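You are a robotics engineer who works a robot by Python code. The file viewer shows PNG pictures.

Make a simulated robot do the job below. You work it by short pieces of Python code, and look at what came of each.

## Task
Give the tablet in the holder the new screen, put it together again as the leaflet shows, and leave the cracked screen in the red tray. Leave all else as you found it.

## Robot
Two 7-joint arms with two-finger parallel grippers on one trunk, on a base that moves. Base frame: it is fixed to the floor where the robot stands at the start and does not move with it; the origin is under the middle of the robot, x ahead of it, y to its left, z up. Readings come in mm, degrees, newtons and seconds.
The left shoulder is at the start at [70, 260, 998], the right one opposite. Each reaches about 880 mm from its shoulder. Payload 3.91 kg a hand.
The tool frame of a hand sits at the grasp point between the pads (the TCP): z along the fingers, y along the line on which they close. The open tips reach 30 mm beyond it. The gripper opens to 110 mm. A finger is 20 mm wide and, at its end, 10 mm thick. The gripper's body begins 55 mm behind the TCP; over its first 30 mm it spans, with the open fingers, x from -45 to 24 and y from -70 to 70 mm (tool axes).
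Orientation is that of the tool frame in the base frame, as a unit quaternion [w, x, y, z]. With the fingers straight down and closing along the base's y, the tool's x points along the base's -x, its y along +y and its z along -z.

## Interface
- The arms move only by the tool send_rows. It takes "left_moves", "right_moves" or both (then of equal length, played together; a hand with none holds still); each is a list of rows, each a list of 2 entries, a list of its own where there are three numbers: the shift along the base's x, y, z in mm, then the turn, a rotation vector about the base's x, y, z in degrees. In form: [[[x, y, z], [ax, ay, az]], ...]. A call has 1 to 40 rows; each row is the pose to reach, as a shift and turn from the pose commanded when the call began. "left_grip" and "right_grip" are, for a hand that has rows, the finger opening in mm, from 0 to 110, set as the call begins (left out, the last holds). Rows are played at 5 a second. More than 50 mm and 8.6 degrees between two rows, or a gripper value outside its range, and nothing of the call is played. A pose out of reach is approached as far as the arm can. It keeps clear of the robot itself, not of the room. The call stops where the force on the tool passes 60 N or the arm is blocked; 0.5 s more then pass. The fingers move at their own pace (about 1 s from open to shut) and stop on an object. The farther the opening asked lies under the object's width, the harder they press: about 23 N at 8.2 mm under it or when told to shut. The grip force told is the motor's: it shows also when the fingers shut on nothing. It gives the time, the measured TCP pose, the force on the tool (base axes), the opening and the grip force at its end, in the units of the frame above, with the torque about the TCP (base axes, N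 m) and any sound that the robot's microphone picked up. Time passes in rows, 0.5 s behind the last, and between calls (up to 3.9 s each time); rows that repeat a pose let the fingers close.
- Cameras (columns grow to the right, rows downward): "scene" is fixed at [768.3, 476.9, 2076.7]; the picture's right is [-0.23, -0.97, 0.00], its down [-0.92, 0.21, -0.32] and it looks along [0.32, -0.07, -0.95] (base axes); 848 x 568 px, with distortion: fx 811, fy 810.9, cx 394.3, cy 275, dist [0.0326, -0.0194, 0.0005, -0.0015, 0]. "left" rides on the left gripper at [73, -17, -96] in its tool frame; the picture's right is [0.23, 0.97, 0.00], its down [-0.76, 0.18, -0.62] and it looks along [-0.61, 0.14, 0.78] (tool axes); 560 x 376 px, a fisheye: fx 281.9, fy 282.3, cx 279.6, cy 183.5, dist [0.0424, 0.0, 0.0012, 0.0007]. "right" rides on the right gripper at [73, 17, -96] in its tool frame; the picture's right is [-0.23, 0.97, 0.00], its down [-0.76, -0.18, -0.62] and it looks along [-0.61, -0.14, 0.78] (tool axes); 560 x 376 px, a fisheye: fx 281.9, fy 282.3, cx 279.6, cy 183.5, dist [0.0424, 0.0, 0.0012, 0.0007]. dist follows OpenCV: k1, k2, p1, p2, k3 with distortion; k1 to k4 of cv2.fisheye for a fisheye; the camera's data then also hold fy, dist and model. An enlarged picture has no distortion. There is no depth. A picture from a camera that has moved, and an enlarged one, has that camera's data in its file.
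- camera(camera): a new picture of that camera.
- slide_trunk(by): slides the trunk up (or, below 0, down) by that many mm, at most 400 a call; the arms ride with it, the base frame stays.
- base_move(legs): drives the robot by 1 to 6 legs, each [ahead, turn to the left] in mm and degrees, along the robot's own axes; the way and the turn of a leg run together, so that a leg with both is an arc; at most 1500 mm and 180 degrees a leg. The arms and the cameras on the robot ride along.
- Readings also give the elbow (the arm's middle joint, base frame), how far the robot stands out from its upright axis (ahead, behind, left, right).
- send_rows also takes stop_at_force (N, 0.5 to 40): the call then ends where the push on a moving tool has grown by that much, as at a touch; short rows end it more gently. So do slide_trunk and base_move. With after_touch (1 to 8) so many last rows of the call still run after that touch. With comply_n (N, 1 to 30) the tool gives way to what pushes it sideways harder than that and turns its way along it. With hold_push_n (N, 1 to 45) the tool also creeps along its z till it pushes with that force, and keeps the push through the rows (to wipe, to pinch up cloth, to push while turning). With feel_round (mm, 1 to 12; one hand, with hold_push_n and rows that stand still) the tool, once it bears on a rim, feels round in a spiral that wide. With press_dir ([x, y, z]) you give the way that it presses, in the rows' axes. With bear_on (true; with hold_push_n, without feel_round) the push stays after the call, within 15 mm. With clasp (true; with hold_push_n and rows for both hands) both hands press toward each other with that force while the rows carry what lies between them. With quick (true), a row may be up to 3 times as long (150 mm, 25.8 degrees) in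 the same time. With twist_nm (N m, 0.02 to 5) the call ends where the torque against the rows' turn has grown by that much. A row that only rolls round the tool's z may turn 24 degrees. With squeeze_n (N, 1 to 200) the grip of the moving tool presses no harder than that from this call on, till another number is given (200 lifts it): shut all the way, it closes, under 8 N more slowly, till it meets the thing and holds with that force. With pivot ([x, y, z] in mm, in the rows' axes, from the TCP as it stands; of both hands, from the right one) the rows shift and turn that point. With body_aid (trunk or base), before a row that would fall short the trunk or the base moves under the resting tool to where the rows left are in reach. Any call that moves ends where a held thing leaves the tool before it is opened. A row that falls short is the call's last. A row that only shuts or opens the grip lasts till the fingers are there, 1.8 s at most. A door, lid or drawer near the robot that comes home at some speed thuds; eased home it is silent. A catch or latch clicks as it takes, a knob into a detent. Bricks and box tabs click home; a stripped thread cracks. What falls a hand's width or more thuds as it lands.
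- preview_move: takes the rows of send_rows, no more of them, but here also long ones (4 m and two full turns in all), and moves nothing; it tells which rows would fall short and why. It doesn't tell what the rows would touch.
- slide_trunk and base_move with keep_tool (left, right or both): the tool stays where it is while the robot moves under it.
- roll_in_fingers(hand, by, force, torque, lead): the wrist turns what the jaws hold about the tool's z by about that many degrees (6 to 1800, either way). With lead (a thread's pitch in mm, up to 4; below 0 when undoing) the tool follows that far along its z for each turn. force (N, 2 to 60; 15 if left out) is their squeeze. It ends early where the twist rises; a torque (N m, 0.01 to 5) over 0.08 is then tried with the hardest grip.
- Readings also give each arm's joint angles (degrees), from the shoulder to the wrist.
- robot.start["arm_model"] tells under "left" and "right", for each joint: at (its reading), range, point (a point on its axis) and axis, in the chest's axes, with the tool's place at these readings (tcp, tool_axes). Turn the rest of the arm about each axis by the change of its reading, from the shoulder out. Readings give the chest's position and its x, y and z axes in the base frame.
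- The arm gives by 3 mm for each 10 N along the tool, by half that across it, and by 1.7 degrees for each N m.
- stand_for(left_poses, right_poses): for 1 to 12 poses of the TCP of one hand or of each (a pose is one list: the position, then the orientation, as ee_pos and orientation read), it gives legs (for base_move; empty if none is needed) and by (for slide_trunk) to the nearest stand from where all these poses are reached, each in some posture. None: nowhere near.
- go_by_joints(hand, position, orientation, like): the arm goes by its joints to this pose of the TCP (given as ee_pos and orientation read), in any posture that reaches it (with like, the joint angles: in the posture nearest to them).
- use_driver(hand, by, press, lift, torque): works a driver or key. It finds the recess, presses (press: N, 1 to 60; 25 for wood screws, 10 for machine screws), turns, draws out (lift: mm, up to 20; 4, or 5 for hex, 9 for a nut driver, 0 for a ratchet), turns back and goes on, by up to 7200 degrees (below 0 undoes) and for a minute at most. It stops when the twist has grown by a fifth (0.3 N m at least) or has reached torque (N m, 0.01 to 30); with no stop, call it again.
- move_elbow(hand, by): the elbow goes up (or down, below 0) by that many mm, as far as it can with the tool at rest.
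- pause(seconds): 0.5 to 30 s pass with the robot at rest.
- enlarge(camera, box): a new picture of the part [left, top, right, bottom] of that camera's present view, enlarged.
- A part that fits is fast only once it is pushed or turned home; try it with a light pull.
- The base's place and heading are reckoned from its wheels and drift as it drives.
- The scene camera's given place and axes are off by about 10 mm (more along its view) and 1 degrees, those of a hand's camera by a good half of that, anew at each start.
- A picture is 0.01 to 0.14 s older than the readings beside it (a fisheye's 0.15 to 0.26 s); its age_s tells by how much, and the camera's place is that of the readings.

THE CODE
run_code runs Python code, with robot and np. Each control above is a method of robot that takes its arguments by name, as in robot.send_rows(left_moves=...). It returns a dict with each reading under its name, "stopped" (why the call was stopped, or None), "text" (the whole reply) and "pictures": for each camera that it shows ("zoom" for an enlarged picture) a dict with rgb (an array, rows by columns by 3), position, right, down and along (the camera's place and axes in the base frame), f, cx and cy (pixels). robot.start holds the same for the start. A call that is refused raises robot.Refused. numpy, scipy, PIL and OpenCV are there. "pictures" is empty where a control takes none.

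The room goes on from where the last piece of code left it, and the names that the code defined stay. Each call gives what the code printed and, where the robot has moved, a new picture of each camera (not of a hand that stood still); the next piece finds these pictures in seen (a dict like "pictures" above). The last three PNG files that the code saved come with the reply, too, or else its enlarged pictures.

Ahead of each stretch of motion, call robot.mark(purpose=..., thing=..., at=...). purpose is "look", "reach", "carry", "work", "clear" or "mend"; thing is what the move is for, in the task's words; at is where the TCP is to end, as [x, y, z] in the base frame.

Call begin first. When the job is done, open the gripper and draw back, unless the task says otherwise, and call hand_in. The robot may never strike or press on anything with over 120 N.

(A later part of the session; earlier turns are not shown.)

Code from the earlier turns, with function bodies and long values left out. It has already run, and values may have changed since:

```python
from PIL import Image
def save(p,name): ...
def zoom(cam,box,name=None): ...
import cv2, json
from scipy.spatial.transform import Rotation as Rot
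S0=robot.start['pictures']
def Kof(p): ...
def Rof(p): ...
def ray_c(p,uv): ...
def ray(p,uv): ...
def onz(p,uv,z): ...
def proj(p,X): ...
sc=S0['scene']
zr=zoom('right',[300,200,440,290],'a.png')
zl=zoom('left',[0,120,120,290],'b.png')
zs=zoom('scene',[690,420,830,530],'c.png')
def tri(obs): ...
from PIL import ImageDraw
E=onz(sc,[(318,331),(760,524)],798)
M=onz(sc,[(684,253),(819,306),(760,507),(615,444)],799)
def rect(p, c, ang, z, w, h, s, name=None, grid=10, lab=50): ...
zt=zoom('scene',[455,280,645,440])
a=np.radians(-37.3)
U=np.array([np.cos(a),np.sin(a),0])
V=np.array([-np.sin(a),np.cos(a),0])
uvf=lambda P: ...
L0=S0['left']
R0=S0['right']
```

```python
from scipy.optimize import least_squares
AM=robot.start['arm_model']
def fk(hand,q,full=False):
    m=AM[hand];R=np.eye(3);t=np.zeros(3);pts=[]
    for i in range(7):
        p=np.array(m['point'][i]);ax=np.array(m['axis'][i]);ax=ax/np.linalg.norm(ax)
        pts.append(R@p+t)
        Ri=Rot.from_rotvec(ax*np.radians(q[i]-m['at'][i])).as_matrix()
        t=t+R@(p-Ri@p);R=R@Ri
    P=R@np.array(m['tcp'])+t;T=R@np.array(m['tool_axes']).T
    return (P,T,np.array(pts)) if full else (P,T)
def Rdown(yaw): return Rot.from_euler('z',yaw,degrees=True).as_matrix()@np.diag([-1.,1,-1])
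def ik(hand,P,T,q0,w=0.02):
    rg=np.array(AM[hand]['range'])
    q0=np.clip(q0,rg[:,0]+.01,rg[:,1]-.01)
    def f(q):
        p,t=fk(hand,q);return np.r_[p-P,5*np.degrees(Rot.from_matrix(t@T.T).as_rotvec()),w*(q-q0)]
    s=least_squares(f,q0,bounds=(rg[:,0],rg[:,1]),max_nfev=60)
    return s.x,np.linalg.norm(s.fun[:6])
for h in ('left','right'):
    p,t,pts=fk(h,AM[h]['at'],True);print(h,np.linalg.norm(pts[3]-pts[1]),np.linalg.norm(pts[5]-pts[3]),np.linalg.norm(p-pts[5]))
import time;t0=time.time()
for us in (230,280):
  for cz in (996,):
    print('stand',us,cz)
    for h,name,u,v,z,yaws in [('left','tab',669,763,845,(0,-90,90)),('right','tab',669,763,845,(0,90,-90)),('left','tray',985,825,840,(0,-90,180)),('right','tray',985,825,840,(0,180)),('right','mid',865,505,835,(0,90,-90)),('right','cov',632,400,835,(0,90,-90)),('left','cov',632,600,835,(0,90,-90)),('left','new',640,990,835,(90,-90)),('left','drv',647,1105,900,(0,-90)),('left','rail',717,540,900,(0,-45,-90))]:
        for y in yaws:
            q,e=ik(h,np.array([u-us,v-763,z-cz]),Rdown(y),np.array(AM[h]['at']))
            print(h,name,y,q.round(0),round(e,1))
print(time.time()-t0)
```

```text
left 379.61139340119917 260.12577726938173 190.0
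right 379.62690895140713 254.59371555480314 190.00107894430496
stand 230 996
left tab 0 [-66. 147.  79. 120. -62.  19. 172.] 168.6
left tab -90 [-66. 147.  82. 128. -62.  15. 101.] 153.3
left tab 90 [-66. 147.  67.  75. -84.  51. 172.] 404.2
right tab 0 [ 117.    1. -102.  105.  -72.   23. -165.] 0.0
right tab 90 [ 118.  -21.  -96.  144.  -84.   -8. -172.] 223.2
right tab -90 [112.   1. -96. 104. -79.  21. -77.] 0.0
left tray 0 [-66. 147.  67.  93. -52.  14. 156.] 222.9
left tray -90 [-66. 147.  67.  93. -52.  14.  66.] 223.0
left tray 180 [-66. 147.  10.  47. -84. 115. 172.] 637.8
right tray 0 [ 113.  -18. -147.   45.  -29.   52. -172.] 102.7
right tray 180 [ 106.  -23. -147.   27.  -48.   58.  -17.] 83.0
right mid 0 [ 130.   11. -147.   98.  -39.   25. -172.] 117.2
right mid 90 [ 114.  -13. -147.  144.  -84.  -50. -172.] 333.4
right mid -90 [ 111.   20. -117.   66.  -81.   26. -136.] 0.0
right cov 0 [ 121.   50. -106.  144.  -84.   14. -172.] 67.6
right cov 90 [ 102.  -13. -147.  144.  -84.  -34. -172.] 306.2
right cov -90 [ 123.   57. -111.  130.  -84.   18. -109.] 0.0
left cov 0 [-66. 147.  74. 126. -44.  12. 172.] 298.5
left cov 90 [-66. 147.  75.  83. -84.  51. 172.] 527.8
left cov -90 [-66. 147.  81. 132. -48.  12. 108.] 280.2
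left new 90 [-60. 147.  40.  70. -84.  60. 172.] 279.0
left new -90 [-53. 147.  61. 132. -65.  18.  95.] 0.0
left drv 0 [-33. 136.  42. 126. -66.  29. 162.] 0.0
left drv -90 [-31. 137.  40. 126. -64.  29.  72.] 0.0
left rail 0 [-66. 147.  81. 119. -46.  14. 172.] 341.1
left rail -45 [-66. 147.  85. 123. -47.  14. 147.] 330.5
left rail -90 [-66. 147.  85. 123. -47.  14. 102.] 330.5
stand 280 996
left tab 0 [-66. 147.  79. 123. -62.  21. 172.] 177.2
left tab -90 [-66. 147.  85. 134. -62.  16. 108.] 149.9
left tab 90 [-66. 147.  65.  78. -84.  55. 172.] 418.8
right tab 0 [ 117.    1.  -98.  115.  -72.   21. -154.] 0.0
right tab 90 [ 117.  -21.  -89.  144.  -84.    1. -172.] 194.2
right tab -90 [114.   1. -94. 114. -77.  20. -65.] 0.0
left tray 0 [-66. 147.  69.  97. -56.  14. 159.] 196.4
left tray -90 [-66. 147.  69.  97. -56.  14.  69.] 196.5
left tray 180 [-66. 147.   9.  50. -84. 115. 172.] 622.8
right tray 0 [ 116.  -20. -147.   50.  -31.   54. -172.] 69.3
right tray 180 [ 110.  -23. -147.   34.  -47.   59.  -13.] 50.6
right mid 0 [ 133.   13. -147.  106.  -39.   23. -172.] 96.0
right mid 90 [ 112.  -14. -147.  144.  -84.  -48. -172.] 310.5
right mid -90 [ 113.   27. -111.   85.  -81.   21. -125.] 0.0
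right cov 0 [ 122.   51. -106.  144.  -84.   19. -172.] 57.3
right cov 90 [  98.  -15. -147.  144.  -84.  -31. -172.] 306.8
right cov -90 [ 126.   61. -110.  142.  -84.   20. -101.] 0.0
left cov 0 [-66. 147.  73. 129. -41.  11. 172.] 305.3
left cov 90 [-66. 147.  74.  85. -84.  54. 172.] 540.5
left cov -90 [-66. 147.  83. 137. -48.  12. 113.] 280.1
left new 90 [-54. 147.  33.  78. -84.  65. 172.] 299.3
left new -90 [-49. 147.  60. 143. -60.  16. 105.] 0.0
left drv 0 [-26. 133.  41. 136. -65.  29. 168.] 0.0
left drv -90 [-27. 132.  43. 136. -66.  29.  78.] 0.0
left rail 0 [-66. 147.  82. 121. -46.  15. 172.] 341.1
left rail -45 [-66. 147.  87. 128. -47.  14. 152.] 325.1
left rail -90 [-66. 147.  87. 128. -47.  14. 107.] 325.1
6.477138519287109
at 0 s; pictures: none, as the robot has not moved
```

```python
_AX={h:np.array(AM[h]['axis'])/np.linalg.norm(AM[h]['axis'],axis=1)[:,None] for h in AM}
_PT={h:np.array(AM[h]['point'],float) for h in AM}
RG=np.array(AM['left']['range'],float)
def rod(a,th):
    K=np.array([[0,-a[2],a[1]],[a[2],0,-a[0]],[-a[1],a[0],0]]);return np.eye(3)+np.sin(th)*K+(1-np.cos(th))*K@K
def fkj(h,q):
    R=np.eye(3);t=np.zeros(3);ps=np.zeros((7,3));ax=np.zeros((7,3));d=np.radians(q-np.array(AM[h]['at']))
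    for i in range(7):
        p=_PT[h][i];ps[i]=R@p+t;ax[i]=R@_AX[h][i];Ri=rod(_AX[h][i],d[i]);t=t+R@(p-Ri@p);R=R@Ri
    P=R@np.array(AM[h]['tcp'])+t;T=R@np.array(AM[h]['tool_axes']).T
    return P,T,np.vstack([np.cross(ax,P-ps).T,300*ax.T]),ps
def ik2(h,P,T,q0,it=60,cen=0.3):
    q=np.array(q0,float);mid=RG.mean(1);half=(RG[:,1]-RG[:,0])/2
    for k in range(it):
        p,t,J,ps=fkj(h,q);e=np.r_[P-p,300*cv2.Rodrigues(T@t.T)[0].ravel()]
        Ji=J.T@np.linalg.inv(J@J.T+100*np.eye(6));dq=np.degrees(Ji@e)
        x=(q-mid)/half;g=-cen*30*x**5*(k<it-8)
        dq=dq+(np.eye(7)-Ji@J)@g;m=np.abs(dq).max()
        if m>20:dq*=20/m
        q=np.clip(q+dq,RG[:,0],RG[:,1])
    p,t,J,ps=fkj(h,q);e=np.r_[P-p,300*cv2.Rodrigues(T@t.T)[0].ravel()]
    return q,np.linalg.norm(e),ps[3]
rng=np.random.default_rng(0)
def allik(h,P,T,n=14):
    out=[]
    for i in range(n):
        q,e,el=ik2(h,P,T,rng.uniform(RG[:,0],RG[:,1]))
        if e<2 and not any(np.abs(q-o[0]).max()<25 for o in out): out.append((q,min((q-RG[:,0]).min(),(RG[:,1]-q).min()),el))
    return sorted(out,key=lambda o:-o[1])
t0=time.time()
for cz in (996,1200):
    print('chest',cz)
    for h,name,u,v,z,yaws in [('left','tab',669,763,845,(0,-90,90)),('right','tab',669,763,845,(0,90,-90))]:
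        for y in yaws:
            for q,m,el in allik(h,np.array([u-250,v-763,z-cz]),Rdown(y),20): print(h,name,y,q.round(0),round(m),el.round(0))
print(time.time()-t0)
```

```text
chest 996
left tab 0 [ 125.   -1. -112.  110.  -57.   26. -158.] 14 [385. 224. 209.]
left tab -90 [ 122.    0. -107.  110.  -64.   24.  111.] 20 [397. 231. 191.]
left tab 90 [ 122.   -0. -107.  110.  -63.   24.  -69.] 21 [395. 230. 193.]
right tab 0 [ 126.   -1. -112.  110.  -56.   26. -158.] 14 [ 384. -224.  211.]
right tab 90 [ 122.    0. -106.  110.  -64.   24.  111.] 20 [ 397. -231.  190.]
right tab -90 [ 122.   -0. -107.  110.  -63.   25.  -69.] 21 [ 395. -230.  194.]
chest 1200
left tab 0 [  98.   -5. -120.  103.  -58.    1. -163.] 9 [443. 199.  34.]
left tab -90 [  92.   -3. -113.  102.  -67.   -2.  104.] 17 [447. 213.   4.]
left tab 90 [  93.   -3. -114.  102.  -66.   -2.  -76.] 18 [446. 212.   7.]
right tab 0 [  98.   -5. -120.  103.  -58.    1. -163.] 9 [ 443. -199.   34.]
right tab 90 [  92.   -3. -113.  102.  -67.   -2.  104.] 17 [ 447. -213.    4.]
right tab -90 [  93.   -3. -114.  102.  -66.   -2.  -76.] 18 [ 446. -212.    7.]
10.285934925079346
at 0 s; pictures: none, as the robot has not moved
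```

```python
qn=np.array([122,0,-107,110,-63,24,0.])
def q0for(h,y):
    q=qn.copy();yy=(y if h=='left' else -y)%360
    q[6]=np.clip(yy-158,-170,170);return q
for us,vs in ((230,763),(280,763)):
    print('stand',us)
    for h,name,u,v,z,yaws in [('left','tabL',669,875,845,(-90,)),('right','tabR',669,650,845,(90,)),('left','tab',669,763,845,(90,180)),('left','tray',985,825,860,(0,180)),('right','tray',985,825,860,(0,180)),('right','mid',865,505,835,(90,180,-90)),('left','mid',865,590,835,(-90,)),('right','cov',632,390,835,(90,)),('left','cov',632,615,835,(-90,)),('left','new',640,990,835,(90,-90)),('left','drv',647,1105,900,(90,180,-90)),('left','rail',717,540,900,(90,180,-90)),('right','rail',717,540,900,(180,)),('right','drv',647,1105,900,(180,)),('right','batt',815,840,835,(180,-90))]:
        for y in yaws:
            q,e,el=ik2(h,np.array([u-us,v-vs,z-996]),Rdown(y),q0for(h,y))
            print(h,name,y,q.round(0),round(e,1),round(min((q-RG[:,0]).min(),(RG[:,1]-q).min())))
```

```text
stand 230
left tabL -90 [ 122.   16. -111.  119.  -66.   22.  102.] 0.0 18
right tabR 90 [ 122.   16. -111.  119.  -66.   22.  102.] 0.0 18
left tab 90 [ 122.   -0. -109.  106.  -63.   25.  -73.] 0.0 21
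left tab 180 [ 122.   -0. -109.  106.  -63.   25.   17.] 0.0 21
left tray 0 [ 108.  -11. -147.   25.    0.   83. -164.] 196.6 0
left tray 180 [ 100.  -18. -147.    3.   -1.   95.   14.] 219.2 0
right tray 0 [ 100.  -23. -147.    3.   -1.   93. -156.] 193.4 0
right tray 180 [ 109.  -18. -147.   26.    1.   79.   25.] 178.7 0
right mid 90 [ 115.   18. -125.   69.  -73.   31.   48.] 0.0 11
right mid 180 [ 115.   18. -125.   69.  -73.   31.  -42.] 0.0 11
right mid -90 [ 116.   18. -128.   70.  -70.   33. -130.] 0.0 14
left mid -90 [ 104.  -23. -147.   20.   -0.   80.  126.] 158.3 0
right cov 90 [ 130.   57. -121.  130.  -79.   18.   69.] 0.0 5
left cov -90 [ 121.  -22. -105.   85.  -65.   30.  110.] 0.0 1
left new 90 [ 124.   34. -113.  132.  -69.   18.  -85.] 0.0 12
left new -90 [ 124.   34. -113.  132.  -69.   18.   95.] 0.0 12
left drv 90 [ 138.   49. -121.  126.  -78.   28. -109.] 0.0 6
left drv 180 [ 138.   49. -121.  126.  -78.   28.  -19.] 0.0 6
left drv -90 [ 138.   49. -121.  126.  -78.   28.   71.] 0.0 6
left rail 90 [ 131.  -23. -133.   54.  -40.   64.  -71.] 153.9 0
left rail 180 [ 131.  -23. -132.   54.  -40.   64.   19.] 154.2 0
left rail -90 [ 131.  -23. -132.   53.  -42.   63.  107.] 155.2 0
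right rail 180 [ 130.   29. -118.  111.  -71.   30.  -11.] 0.0 13
right drv 180 [ 136.  -23. -133.   50.  -21.   68.   43.] 287.5 0
right batt 180 [ 115.  -23. -130.   50.  -64.   49.  -14.] 2.3 0
right batt -90 [ 115.  -23. -131.   51.  -62.   49. -102.] 1.7 0
stand 280
left tabL -90 [ 123.   17. -107.  129.  -64.   20.  113.] 0.0 15
right tabR 90 [ 123.   17. -107.  129.  -64.   20.  112.] 0.0 15
left tab 90 [ 123.   -0. -105.  116.  -62.   23.  -63.] 0.0 22
left tab 180 [ 123.   -0. -105.  116.  -62.   23.   27.] 0.0 22
left tray 0 [ 116.  -16. -147.   41.  -19.   74. -172.] 163.5 0
left tray 180 [ 112.  -18. -147.   33.  -39.   75.  -15.] 129.4 0
right tray 0 [ 110.  -19. -147.   28.    2.   79. -152.] 163.0 0
right tray 180 [ 109.  -19. -147.   26.    1.   81.   27.] 160.4 0
right mid 90 [ 118.   25. -122.   87.  -72.   26.   59.] 0.0 12
right mid 180 [ 118.   25. -122.   87.  -72.   26.  -31.] 0.0 12
right mid -90 [ 118.   25. -124.   87.  -70.   27. -121.] 0.0 14
left mid -90 [ 115.  -23. -147.   38.  -33.   68.  103.] 140.1 0
right cov 90 [ 133.   61. -120.  141.  -81.   19.   76.] 0.0 3
left cov -90 [ 122.  -22. -101.   94.  -64.   28.  120.] 0.0 1
left new 90 [ 125.   35. -111.  143.  -68.   17.  -74.] 0.0 1
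left new -90 [ 125.   35. -111.  143.  -67.   17.  106.] 0.0 1
left drv 90 [ 141.   54. -118.  137.  -79.   30. -101.] 0.0 5
left drv 180 [ 141.   54. -118.  137.  -79.   30.  -11.] 0.0 5
left drv -90 [ 141.   54. -118.  137.  -79.   30.   79.] 0.0 5
left rail 90 [ 133.  -23. -119.   61.  -52.   55.  -73.] 126.1 0
left rail 180 [ 133.  -23. -119.   61.  -53.   55.   16.] 126.3 0
left rail -90 [ 132.  -23. -118.   60.  -55.   55.  105.] 127.0 0
right rail 180 [ 132.   32. -114.  123.  -71.   29.   -2.] 0.0 13
right drv 180 [ 141.  -23. -122.   56.  -29.   63.   41.] 271.5 0
right batt 180 [ 117.  -17. -117.   68.  -67.   37.   -4.] 0.0 6
right batt -90 [ 117.  -17. -118.   68.  -66.   37.  -94.] 0.0 6
at 0 s; pictures: none, as the robot has not moved
```

```python
TL=[('left','tabL',669,875,845,-90),('right','tabR',669,650,845,90),('left','tab',669,763,845,90),('right','tab',669,763,845,-90),('right','board',690,830,845,180),('left','tray',985,825,850,180),('right','mid',865,505,835,-90),('left','mid',865,590,835,-90),('right','cov',632,390,835,90),('left','cov',632,615,835,-90),('left','new',640,990,835,90),('left','drv',647,1105,900,180),('left','rail',717,545,900,180),('left','scr',615,830,915,180),('left','batt',815,840,835,180),('left','c',765,505,835,90)]
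print([t[0][0]+t[1] for t in TL])
for us in (250,280,310):
  for vs in (640,680,):
    for cz in (996,1100,1170):
        o=[]
        for h,name,u,v,z,y in TL:
            q,e,el=ik2(h,np.array([u-us,v-vs,z-cz]),Rdown(y),q0for(h,y),it=30)
            o.append('%4d'%(min((q-RG[:,0]).min(),(RG[:,1]-q).min()) if e<3 else -e))
        print(us,vs,cz,''.join(o))
```

```text
['ltabL', 'rtabR', 'ltab', 'rtab', 'rboard', 'ltray', 'rmid', 'lmid', 'rcov', 'lcov', 'lnew', 'ldrv', 'lrail', 'lscr', 'lbatt', 'lc']
250 640 996   14  20  18   4 -74-163  16   0   5  18   6  -3   7   7  14 -27
250 640 1100   15  19  18   2 -84-133  17   0   7  16   9   0   7   3  16 -29
250 640 1170   15  18  18   2 -96-153  19 -17  12  15  12   4   6   4  17 -43
250 680 996   15  20  20  10  -5-172  15 -62   5  13   8   0   0  10  15-102
250 680 1100   16  19  19   8 -14-152  17 -73   7  10   9   2   0   5  16-112
250 680 1170   16  18  18   8 -22-177  19 -78  12   9  13   6   0   7  17-132
280 640 996    7  21  13   4 -62 -48  16   5  -8  18   3  -6   9   1  14   0
280 640 1100    8  18  14   2 -75   2  17   6   0  14   5  -9   8 -23  16  -6
280 640 1170   13  17  18   1 -85   0  18   4   6  13  10   2   7 -11  17 -16
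280 680 996    8  21  17  10   0 -67  15 -28  -7  12   1  -3   2   4  15 -76
280 680 1100    9  19  18   8 -11 -11  17 -28   0   9   3   0   1   0  17 -84
280 680 1170   14  18  18   7 -18 -31  18 -50   6   8   8   4   0   1  17-100
310 640 996    0  20   7   4 -55  12  16   9 -59  16 -24 -26   9 -33  15   1
310 640 1100    1  17   8   1 -72  13  17   9 -44  12  -9 -25   8 -73  16   0
310 640 1170    7  16  13   0 -81  15  18   8   0  11   4   0   6 -60  17   0
310 680 996    2  18  11  10   0   9  15   1 -58  11 -40  -8   3 -10  16 -55
310 680 1100    3  19  12   7 -13  14  17   2 -43   7 -25  -4   1 -48  17 -64
310 680 1170    8  18  17   6 -21  15  18   0   0   6   2   3   0 -35  17 -76
at 0 s; pictures: none, as the robot has not moved
```

```python
def quat(T):
    x,y,z,w=Rot.from_matrix(T).as_quat();return [float(w),float(x),float(y),float(z)]
def mat(q): return Rot.from_quat([q[1],q[2],q[3],q[0]]).as_matrix()
ST=dict(robot.start); LOG=[]
def upd(r,show=True):
    for k,v in r.items():
        if k not in('pictures','text'): ST[k]=v
    LOG.append({k:v for k,v in r.items() if k!='pictures'})
    if show: print(r['text'])
    return r
for h,P,y in (('left',[400,245,975],-90),('right',[400,-20,975],90)):
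    print(ik2(h,np.array(P)-[0,0,1136],Rdown(y),q0for(h,y)))
robot.mark(purpose='reach',thing='back cover of the tablet',at=[400,245,975])
r=upd(robot.slide_trunk(by=140),False);print(r['chest position'],r['left_ee_pos'])
ql=ik2('left',np.array([400,245,975-1136.]),Rdown(-90),q0for('left',-90))[0]
try:
    r=upd(robot.go_by_joints(hand='left',position=[400,245,975],orientation=quat(Rdown(-90)),like=[float(x) for x in ql]))
except robot.Refused as e: print('refused',e)
```

```text
(array([ 124.35,   37.6 , -113.77,  134.37,  -70.  ,   17.9 ,   94.29]), np.float64(5.481780795544725e-13), array([338.79, 468.3 , 168.71]))
(array([ 120.83,    2.65, -105.92,  116.54,  -63.26,   21.3 ,  114.59]), np.float64(1.3923737144427707e-13), array([ 399.92, -247.96,  187.32]))
[-0.2, 0.7, 1135.9] [497.4, 399.4, 1159.8]
clock: 8.1
left_ee_pos: [400.3, 246.3, 974.9]
left_orientation: [-0.001, 0.707, 0.707, -0.001]
left_ft_force: [-0.2, 0.4, 0.6]
left_ft_torque: [0.01, -0.01, -0.01]
left_grip_width: 110.0
left_gripper_force: 0.1
left_joint angles: [125.7, 36.8, -116.7, 134.3, -67.6, 17.5, 94.1]
left_elbow: [338.1, 464.4, 1312.1]
right_ee_pos: [374.6, -92.8, 1194.7]
right_orientation: [0.001, 0.001, 1.0, 0.0]
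right_ft_force: [0.1, 0.2, 0.8]
right_ft_torque: [-0.01, -0.01, -0.02]
right_grip_width: 110.0
right_gripper_force: 0.2
right_joint angles: [140.7, 16.3, -90.6, 111.1, -83.5, 50.1, -172.3]
right_elbow: [304.3, -338.8, 1427.8]
trunk travel left (down, up): [-648.0, 292.0]
robot x, y, heading: [2.7, 1.4, 0.1]
stands out: [471.0, 284.0, 542.0, 390.0]
chest position: [0.3, 0.4, 1139.5]
chest axes: [[1.0, 0.0, -0.0002], [0.0, 1.0, -0.0002], [0.0002, 0.0002, 1.0]]
at 8 s; pictures: scene, right, left
```

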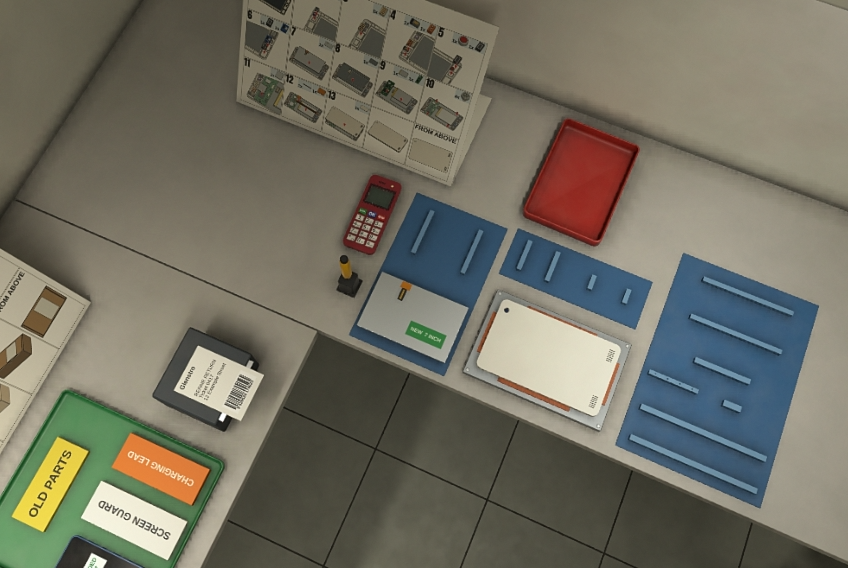

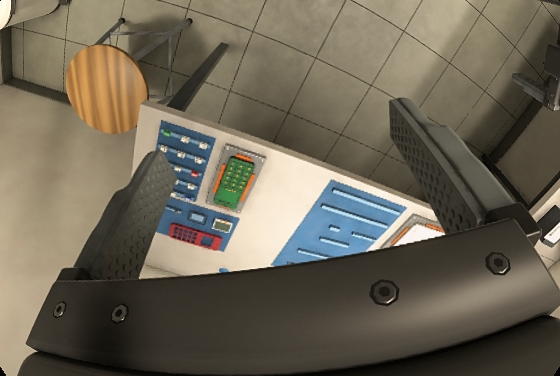

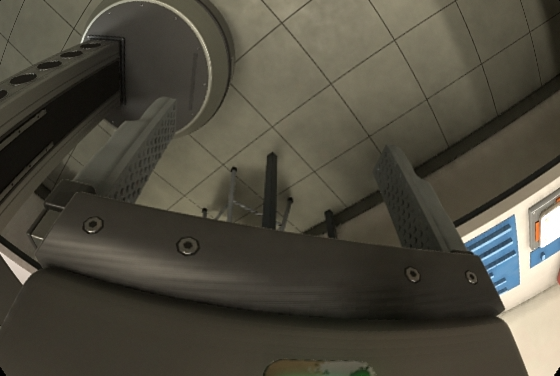

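```python
qr=ik2('right',np.array([400,-20,975-1139.]),Rdown(90),q0for('right',90))[0]
robot.mark(purpose='reach',thing='back cover of the tablet',at=[400,-20,975])
r=upd(robot.go_by_joints(hand='right',position=[400,-20,975],orientation=quat(Rdown(90)),like=[float(x) for x in qr]),False)
print(r['right_ee_pos'],r['right_joint angles'],r['robot x, y, heading'])
def sim(legs,s):
    x,y,h=s
    for L,t in legs:
        for k in range(100):
            h+=t/200;x+=L/100*np.cos(np.radians(h));y+=L/100*np.sin(np.radians(h));h+=t/200
    return np.array([x,y,h])
goal=270*U+650*V;s0=r['robot x, y, heading']
s=least_squares(lambda p:sim([(120,45),(p[0],0),(p[1],-82.4)],s0)[:2]-goal[:2],[400,200]);print(s.x,s.fun,goal)
legs=[[120,45],[float(s.x[0]),0],[float(s.x[1]),-82.4]]
print(legs)
```

```text
[399.7, -19.7, 974.9] [119.2, 2.8, -104.0, 116.5, -65.9, 20.5, 114.4] [2.7, 1.4, 0.1]
[413.73 225.37] [0. 0.] [608.67 353.44   0.  ]
[[120, 45], [413.7276143630153, 0], [225.37446316373112, -82.4]]
at 14 s; pictures: scene, right
```

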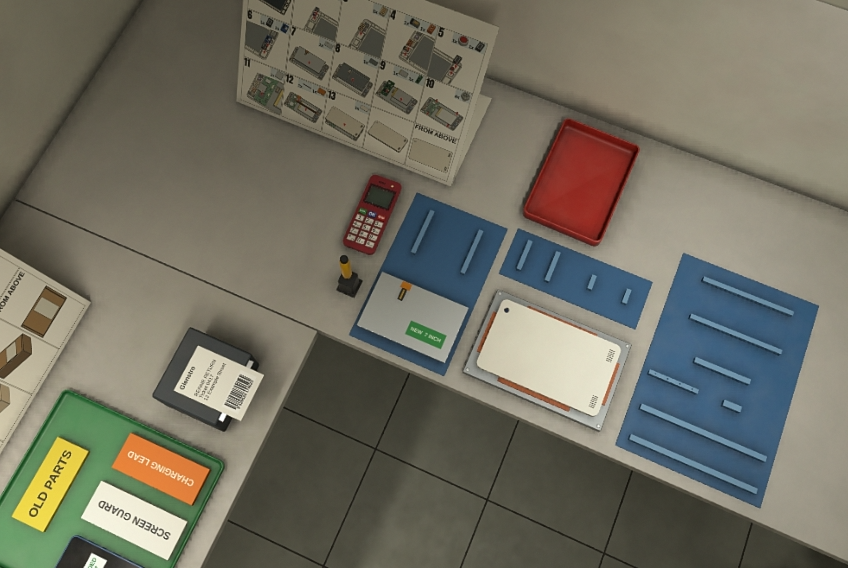

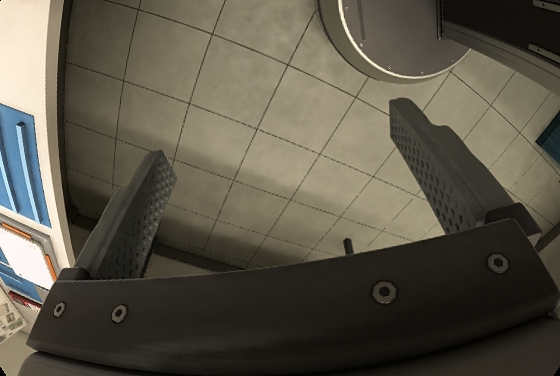

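```python
Z0={}
for n,b in dict(tab=[455,280,645,440],scr=[345,260,485,380],drv=[300,235,400,310],tray=[500,105,680,255],matM=[490,220,665,340],matL=[380,185,520,290],matR1=[660,245,830,380],matR2=[625,345,785,450],matR3=[605,390,785,515],all=[300,100,848,520],
   l7=[283,35,340,82],l8=[330,50,388,100],l9=[372,68,425,118],l10=[415,85,472,135],l11=[240,65,292,115],l12=[280,82,330,128],l13=[320,95,375,145],l1=[243,0,303,22],l2=[295,0,350,40]).items():
    Z0[n]=zoom('scene',b)
robot.mark(purpose='reach',thing='tablet in the holder',at=[1065,300,975])
r=upd(robot.base_move(legs=[[120,45],[414,0],[225,-82.4]]))
```

```text
clock: 22.3
left_ee_pos: [1099.2, 292.8, 974.7]
left_orientation: [0.0, 0.901, 0.435, 0.0]
left_ft_force: [0.4, 0.4, 0.8]
left_ft_torque: [0.02, -0.03, 0.01]
left_grip_width: 110.0
left_gripper_force: 0.1
left_joint angles: [125.8, 37.0, -116.5, 134.5, -67.8, 17.5, 94.3]
left_elbow: [1185.7, 507.0, 1313.1]
right_ee_pos: [934.7, 85.7, 974.0]
right_orientation: [0.001, -0.436, 0.9, 0.001]
right_ft_force: [0.3, 0.2, -0.1]
right_ft_torque: [-0.04, 0.01, -0.01]
right_grip_width: 110.0
right_gripper_force: 0.1
right_joint angles: [118.9, 3.2, -103.9, 116.5, -65.9, 20.5, 114.0]
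right_elbow: [796.8, -99.8, 1318.2]
trunk travel left (down, up): [-648.0, 292.0]
robot x, y, heading: [632.8, 350.8, -38.3]
stands out: [482.0, 284.0, 542.0, 326.0]
chest position: [633.1, 348.2, 1138.5]
chest axes: [[0.7843, -0.6204, -0.0004], [0.6204, 0.7843, 0.0001], [0.0002, -0.0004, 1.0]]
at 22 s; pictures: scene, right, left, 040_zoom.png, 041_zoom.png, 042_zoom.png
```

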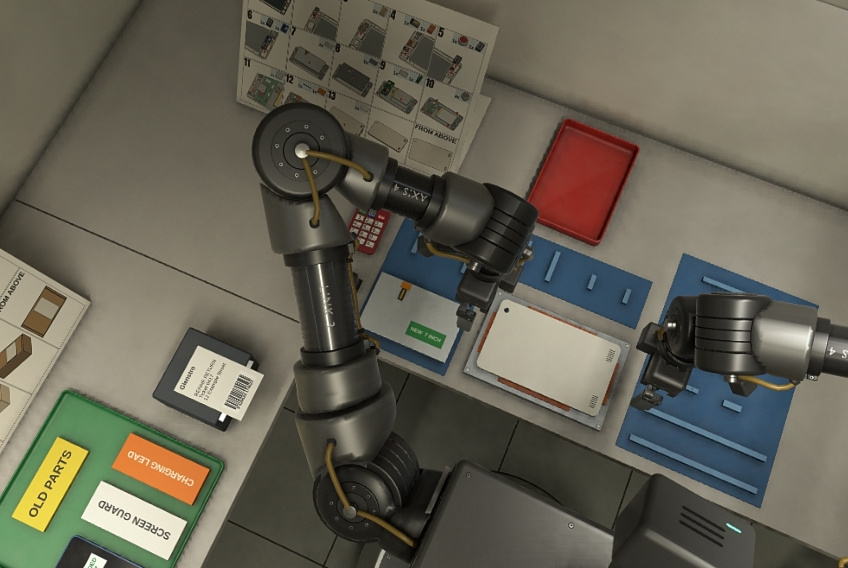

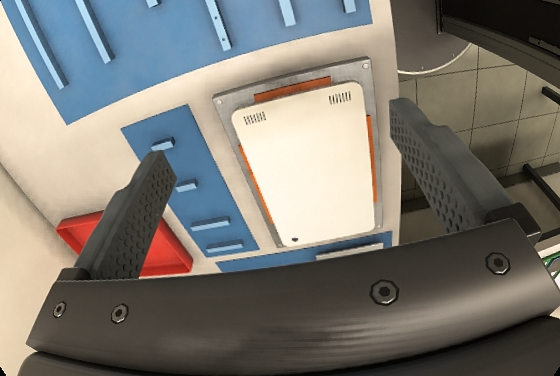

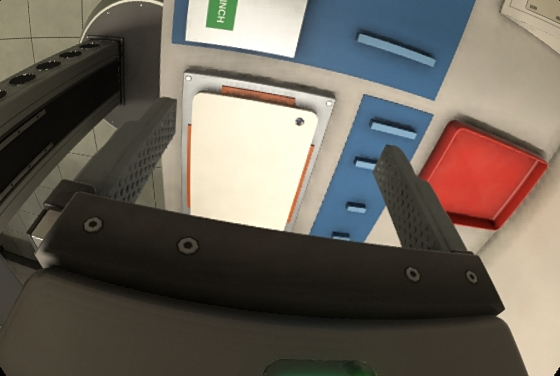

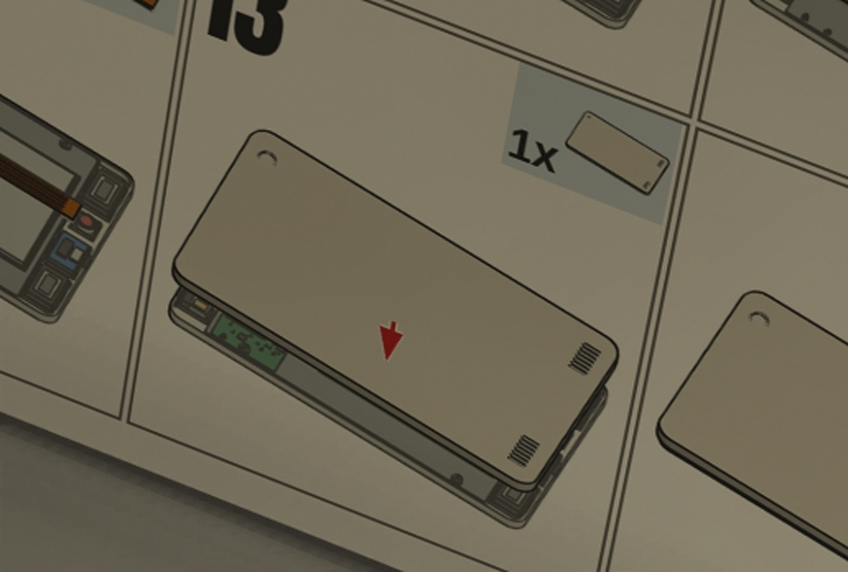

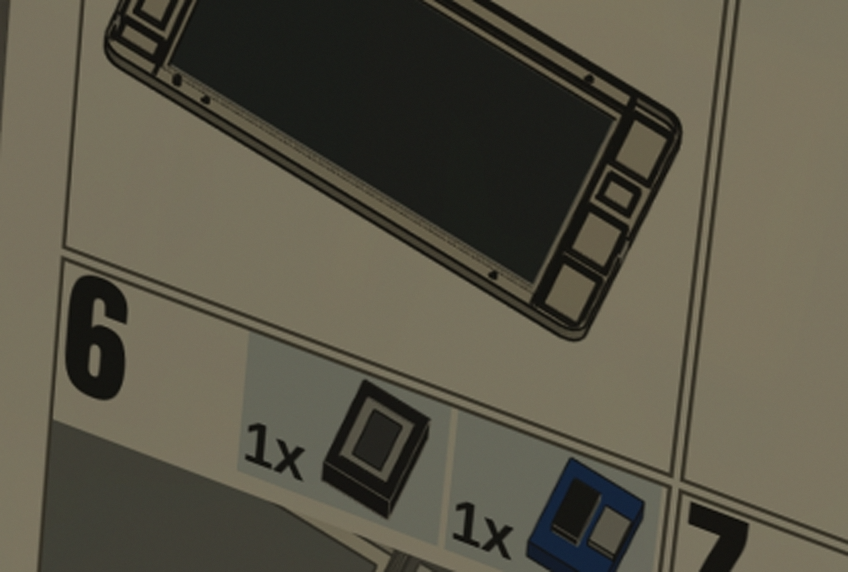

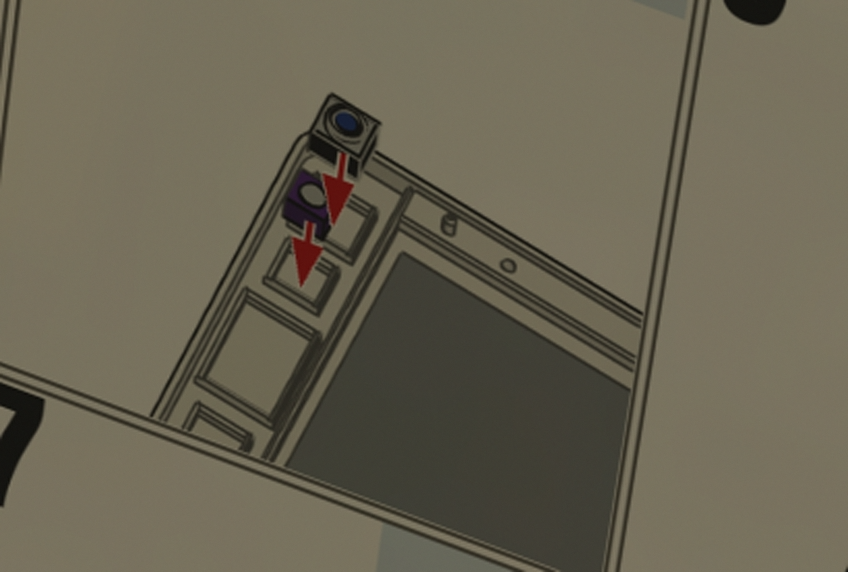

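```python
A={}
A['r1']=zoom('right',[205,20,385,200],'a.png')
A['l1']=zoom('left',[175,40,345,210],'b.png')
A['r2']=zoom('right',[255,150,395,290],'c.png')
for k,p in A.items(): print(k,{a:b for a,b in p.items() if a!='rgb'})
print({a:b for a,b in seen['left'].items() if a!='rgb'})
```

```text
r1 {'position': array([ 876.7,   37.3, 1070.6]), 'right': array([-0.63,  0.78,  0.  ]), 'down': array([0.61, 0.49, 0.62]), 'along': array([ 0.49,  0.39, -0.78]), 'f': 761.0, 'cx': 228.6, 'cy': 513.1, 'age_s': 0.222}
l1 {'position': array([1131.4,  361.4, 1068.5]), 'right': array([ 0.9 , -0.43,  0.  ]), 'down': array([-0.33, -0.71,  0.62]), 'along': array([-0.26, -0.56, -0.78]), 'f': 829.0, 'cx': 347.9, 'cy': 477.8, 'age_s': 0.17}
r2 {'position': array([ 876.7,   37.3, 1070.6]), 'right': array([-0.63,  0.78,  0.  ]), 'down': array([0.61, 0.49, 0.62]), 'along': array([ 0.49,  0.39, -0.78]), 'f': 1034.2, 'cx': 94.1, 'cy': 130.1, 'age_s': 0.222}
{'position': array([1131.4,  361.4, 1068.5]), 'right': array([ 0.9 , -0.43,  0.  ]), 'down': array([-0.33, -0.71,  0.62]), 'along': array([-0.26, -0.56, -0.78]), 'f': 281.9, 'cx': 279.6, 'cy': 183.5, 'fy': 282.3, 'dist': array([0.04, 0.  , 0.  , 0.  ]), 'model': 'fisheye', 'age_s': 0.17}
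at 22 s; pictures: a.png, b.png, c.png
```

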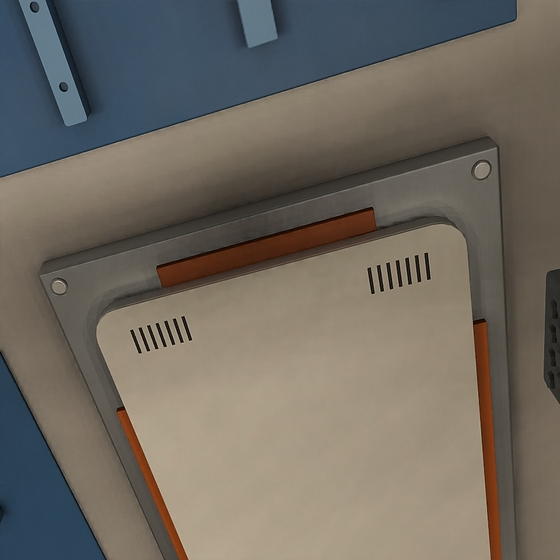

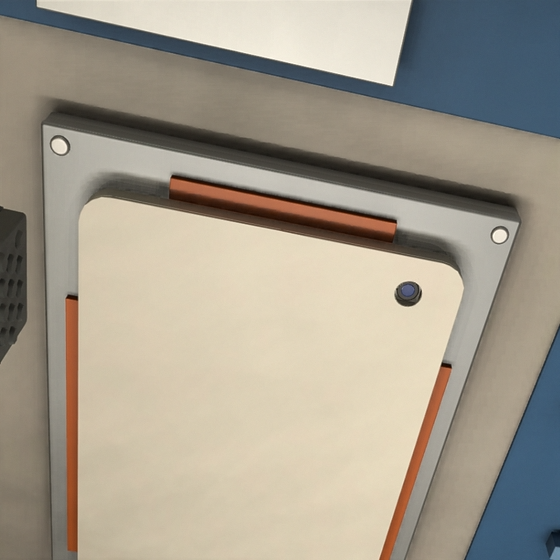

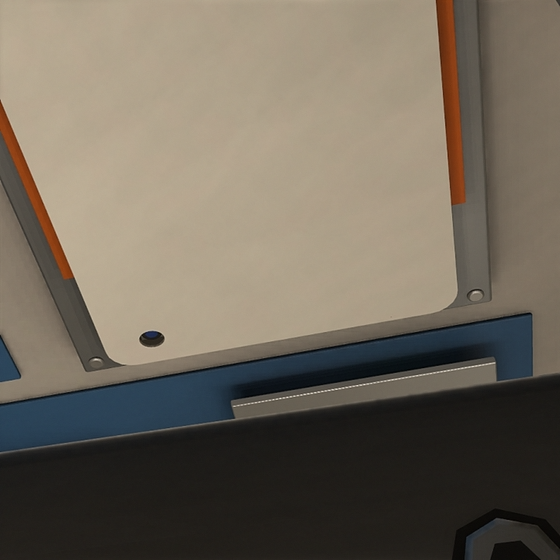

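```python
def snap(cam,box=None,name=None):
    p=dict(zoom(cam,box) if box is not None else robot.camera(camera=cam)['pictures'][cam])
    p['cam']=cam
    if cam!='scene':
        p['P']=np.array(ST[cam+'_ee_pos'],float);p['T']=mat(ST[cam+'_orientation']);p['w']=ST[cam+'_grip_width']
    if name: save(p,name)
    return p
def montage(ps,name,cols=2,scale=1):
    ims=[np.asarray(p['rgb'] if isinstance(p,dict) else p) for p in ps]
    H=max(i.shape[0] for i in ims);W=max(i.shape[1] for i in ims);rows=(len(ims)+cols-1)//cols
    M=np.zeros((rows*H,cols*W,3),np.uint8)
    for k,i in enumerate(ims): M[k//cols*H:k//cols*H+i.shape[0],k%cols*W:k%cols*W+i.shape[1]]=i
    I=Image.fromarray(M)
    if scale!=1:I=I.resize((int(I.width*scale),int(I.height*scale)),Image.BICUBIC)
    I.save(name)
def bright(p,g=0.6):
    a=np.asarray(p['rgb'] if isinstance(p,dict) else p).astype(float)/255
    return (255*np.clip(a,0,1)**g).astype(np.uint8)
F={}
F['ra']=snap('right',[110,135,200,225]);F['rb']=snap('right',[375,85,465,175])
F['la']=snap('left',[105,85,195,175]);F['lb']=snap('left',[360,135,450,225])
montage([bright(F[k]) for k in('ra','rb','la','lb')],'a.png')
print(ST['left_ee_pos'],ST['left_orientation'],repr(F['la']['right'].tolist()),F['la']['position'].tolist())
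r=robot.camera(camera='left');print(r.keys(), r['text'])
for k in ('ra','la'):
    p=F[k];print(p['T'].T@(p['position']-p['P']),(p['T'].T@Rof(p)).T.round(4).tolist())
```

```text
[1099.2, 292.8, 974.7] [0.0, 0.901, 0.435, 0.0] [0.9047, -0.426, 0.0004] [1131.4, 361.4, 1068.5]
dict_keys(['stopped', 'text', 'taken', 'pictures']) taken
[ 73.67  15.6  -96.78] [[-0.2229, 0.9748, -0.0014], [-0.7628, -0.1753, -0.6225], [-0.607, -0.1377, 0.7827]]
[ 73.74 -17.45 -93.8 ] [[0.2291, 0.9734, -0.0004], [-0.7621, 0.1792, -0.6222], [-0.6056, 0.1429, 0.7828]]
at 22 s; pictures: a.png
```

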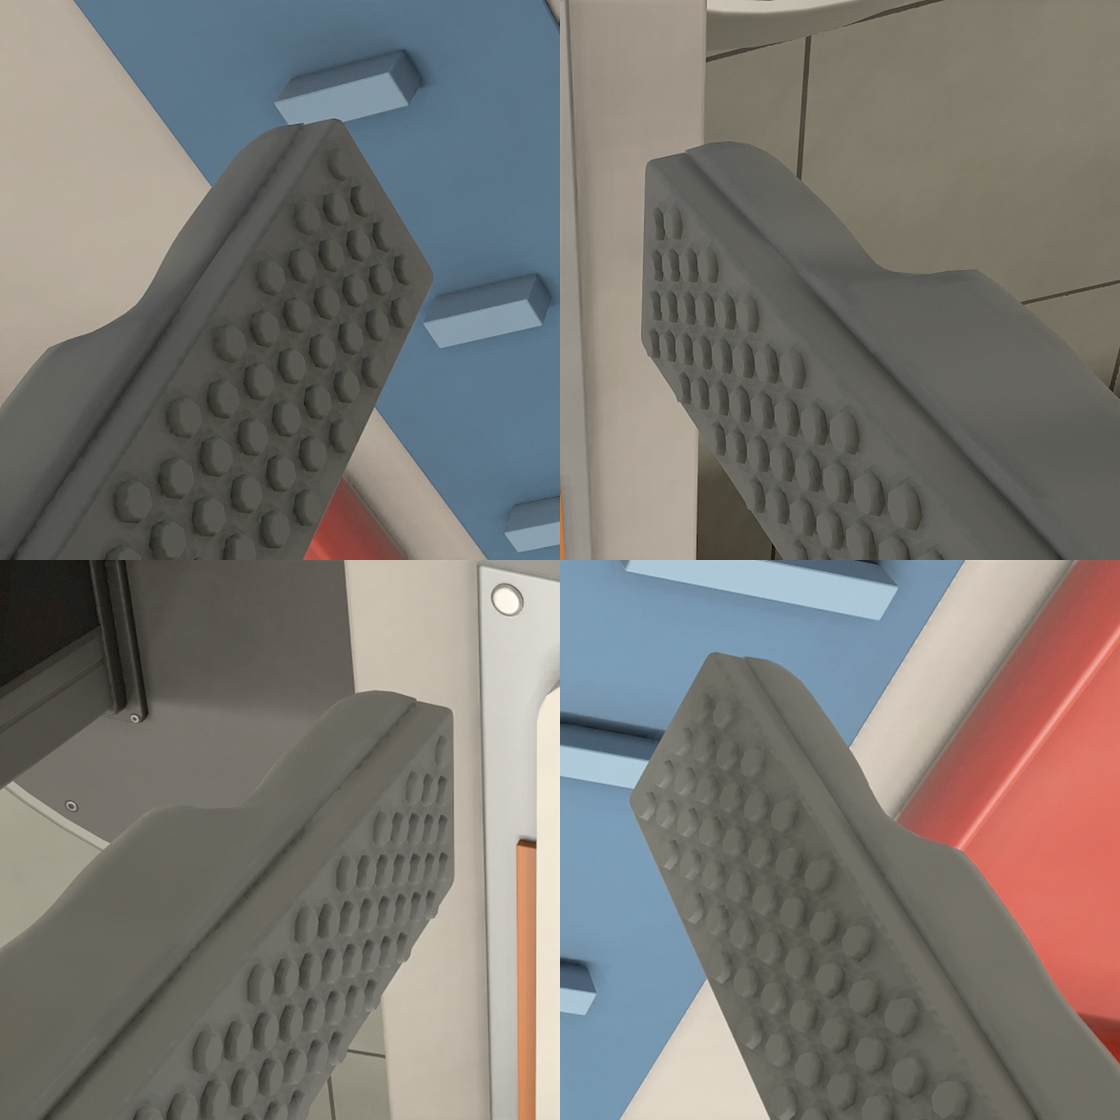

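```python
B={}
B['r_a']=snap('right',[205,75,275,145]);B['r_b']=snap('right',[310,50,380,120]);B['r_c']=snap('right',[262,58,332,128])
B['l_a']=snap('left',[175,60,245,130]);B['l_b']=snap('left',[275,75,345,145]);B['l_c']=snap('left',[222,65,292,135])
montage([B[k] for k in('r_a','r_c','r_b')],'a.png',3);montage([B[k] for k in('l_a','l_c','l_b')],'b.png',3)
B['r_d']=snap('right',[255,215,325,285]);B['r_e']=snap('right',[335,200,405,270])
montage([B[k] for k in('r_d','r_e')],'c.png',2)
```

```text
at 22 s; pictures: a.png, b.png, c.png
```

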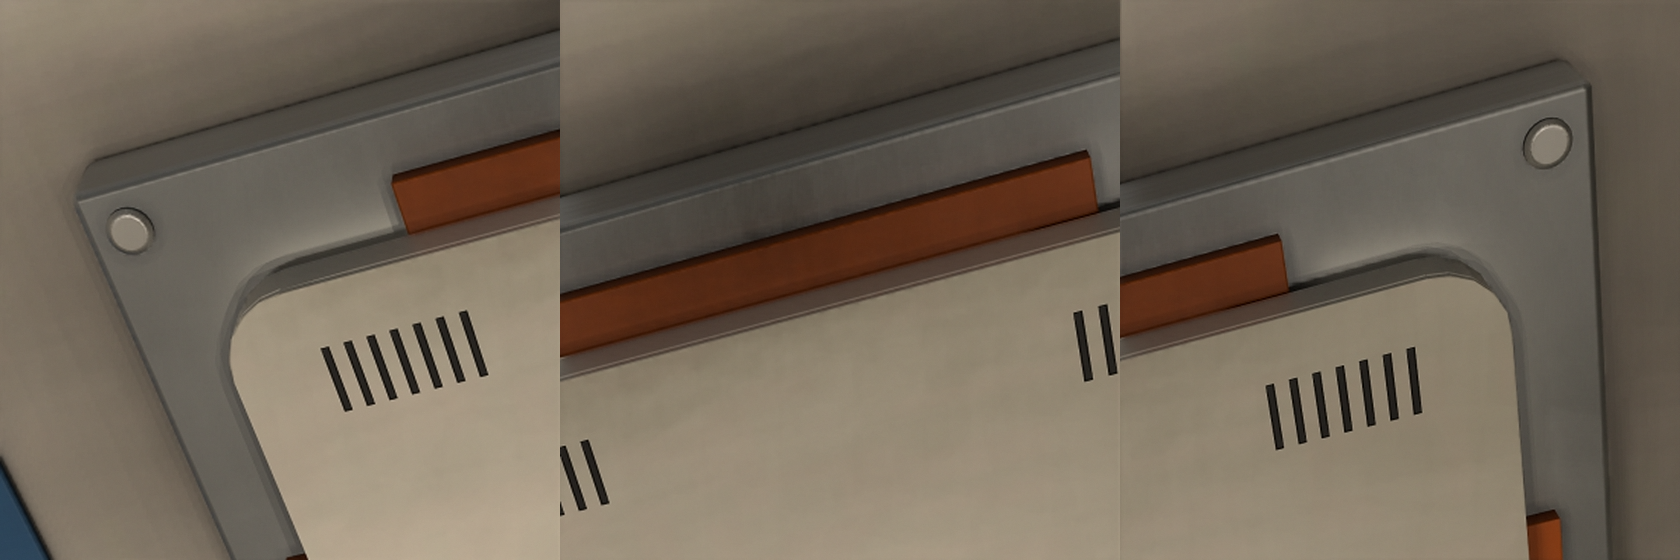

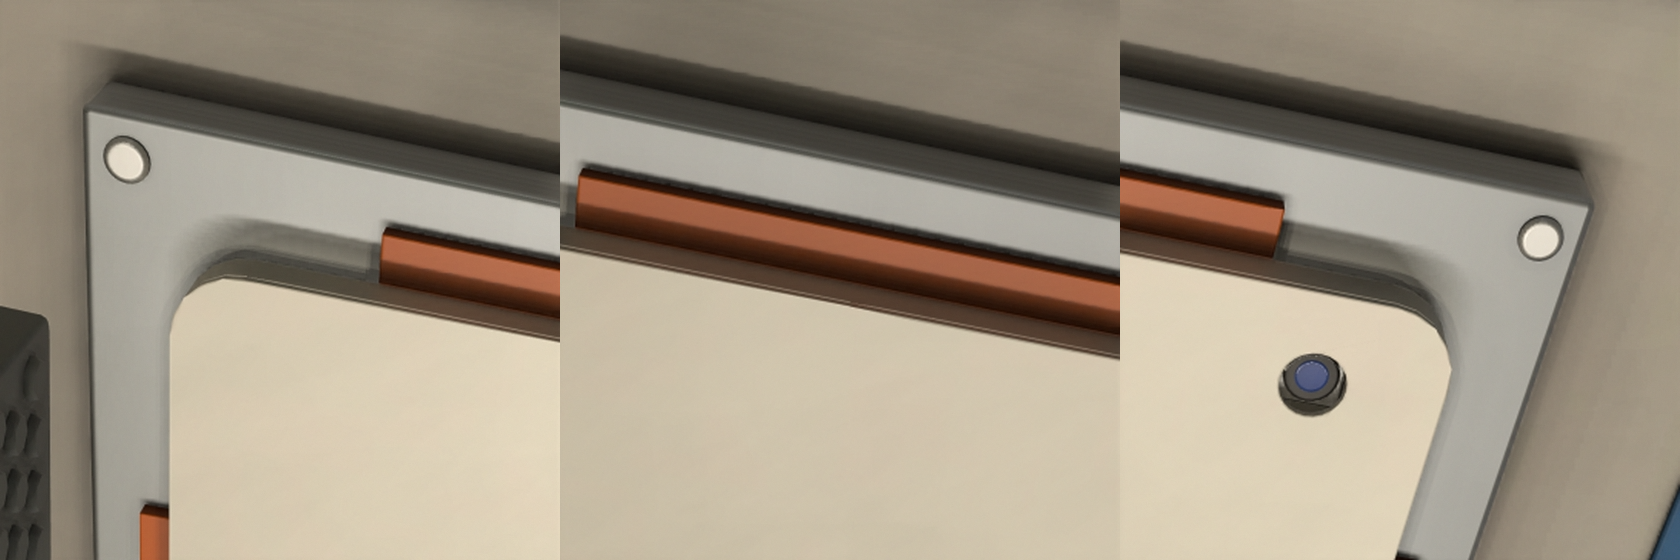

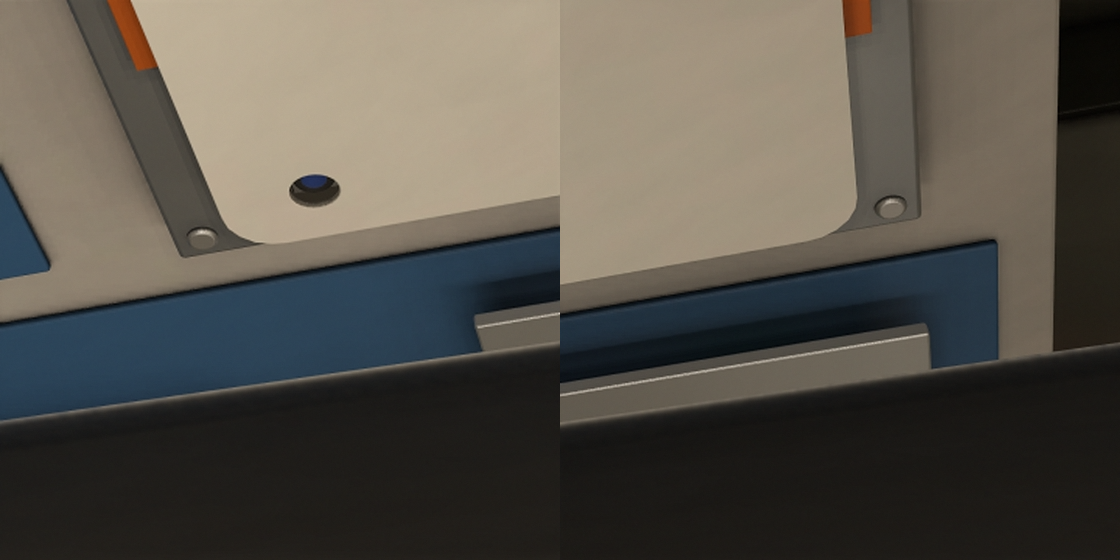

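```python
def nomR(h):
    s=1 if h=='left' else -1
    c,sn=73/np.hypot(73,17),17/np.hypot(73,17);el=np.arcsin(0.6224)
    right=np.array([s*sn,c,0]);along=np.array([-c*np.sin(el),s*sn*np.sin(el),np.cos(el)])
    return np.array([right,np.cross(along,right),along]).T
NOM={h:(nomR(h),np.array([73,-17 if h=='left' else 17,-96.])) for h in('left','right')}
print(NOM['left'][0].T.round(4).tolist())
CAL={h:np.zeros(6) for h in NOM}   # rot (deg), shift (mm) in the camera frame
def campose(p,cal=None):
    c=(cal or CAL)[p['cam']];R=Rof(p)
    return R@Rot.from_rotvec(np.radians(c[:3])).as_matrix(), np.array(p['position'])+R@c[3:]
def camtool(h,cal=None):
    c=(cal or CAL)[h];R,t=NOM[h]
    return R@Rot.from_rotvec(np.radians(c[:3])).as_matrix(), t+R@c[3:]
def toolfromcam(p):
    R,t=NOM[p['cam']];T=Rof(p)@R.T;return np.array(p['position'])-T@t,T
TOBS=[(F['ra'],(338,120),(1,-1)),(F['ra'],(433,275),(-1,-1)),(F['rb'],(87,162),(1,1)),(F['rb'],(82,348),(-1,1)),
      (F['la'],(452,148),(1,-1)),(F['la'],(454,325),(-1,-1)),(F['lb'],(152,92),(1,1)),(F['lb'],(70,242),(-1,1))]
for p,uv,s in TOBS:
    R,t=camtool(p['cam']);d=R@ray_c(p,uv)[0];print(p['cam'],s,t+d*(30-t[2])/d[2])
OBS=[(B['r_a'],(131,231),'bFR'),(B['r_b'],(428,143),'bNR'),(B['l_a'],(127,160),'bNL'),(B['l_b'],(421,239),'bFL'),(B['r_d'],(202,238),'bFL'),(B['r_e'],(330,207),'bNL'),
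     (B['l_b'],(192,385),'hole'),(B['r_d'],(315,190),'hole')]
for n in('bFL','bNL','hole'): print(n,tri([(p,uv) for p,uv,m in OBS if m==n]))
for p,uv,n in OBS: print(n,onz(p,uv,810),onz(p,uv,820))
```

```text
[[0.2268, 0.9739, 0.0], [-0.7623, 0.1775, -0.6224], [-0.6062, 0.1412, 0.7827]]
right (1, -1) [ 13.07 -63.65  30.  ]
right (-1, -1) [ -7.5  -63.29  30.  ]
right (1, 1) [13.85 58.47 30.  ]
right (-1, 1) [-7.71 58.49 30.  ]
left (1, -1) [ 15.14 -54.82  30.  ]
left (-1, -1) [ -4.33 -54.78  30.  ]
left (1, 1) [14.61 55.65 30.  ]
left (-1, 1) [-4.61 55.72 30.  ]
bFL (array([1131.09,  244.03,  807.74]), [0.11, 0.11])
bNL (array([1015.4 ,  329.69,  805.8 ]), [3.03, 3.03])
hole (array([1097.21,  242.98,  818.56]), [0.21, 0.21])
bFR [[995.97  57.37 810.  ]] [[991.39  56.6  820.  ]]
bNR [[877.11 143.31 810.  ]] [[877.1  139.24 820.  ]]
bNL [[1019.88  328.54  810.  ]] [[1024.19  329.81  820.  ]]
bFL [[1131.01  245.12  810.  ]] [[1131.03  249.62  820.  ]]
bFL [[1129.02  242.21  810.  ]] [[1119.34  234.34  820.  ]]
bNL [[1011.3   327.65  810.  ]] [[1006.14  316.51  820.  ]]
hole [[1096.2   238.78  810.  ]] [[1097.57  243.52  820.  ]]
hole [[1104.5   250.07  810.  ]] [[1095.76  241.91  820.  ]]
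at 22 s; pictures: none, as the robot has not moved
```

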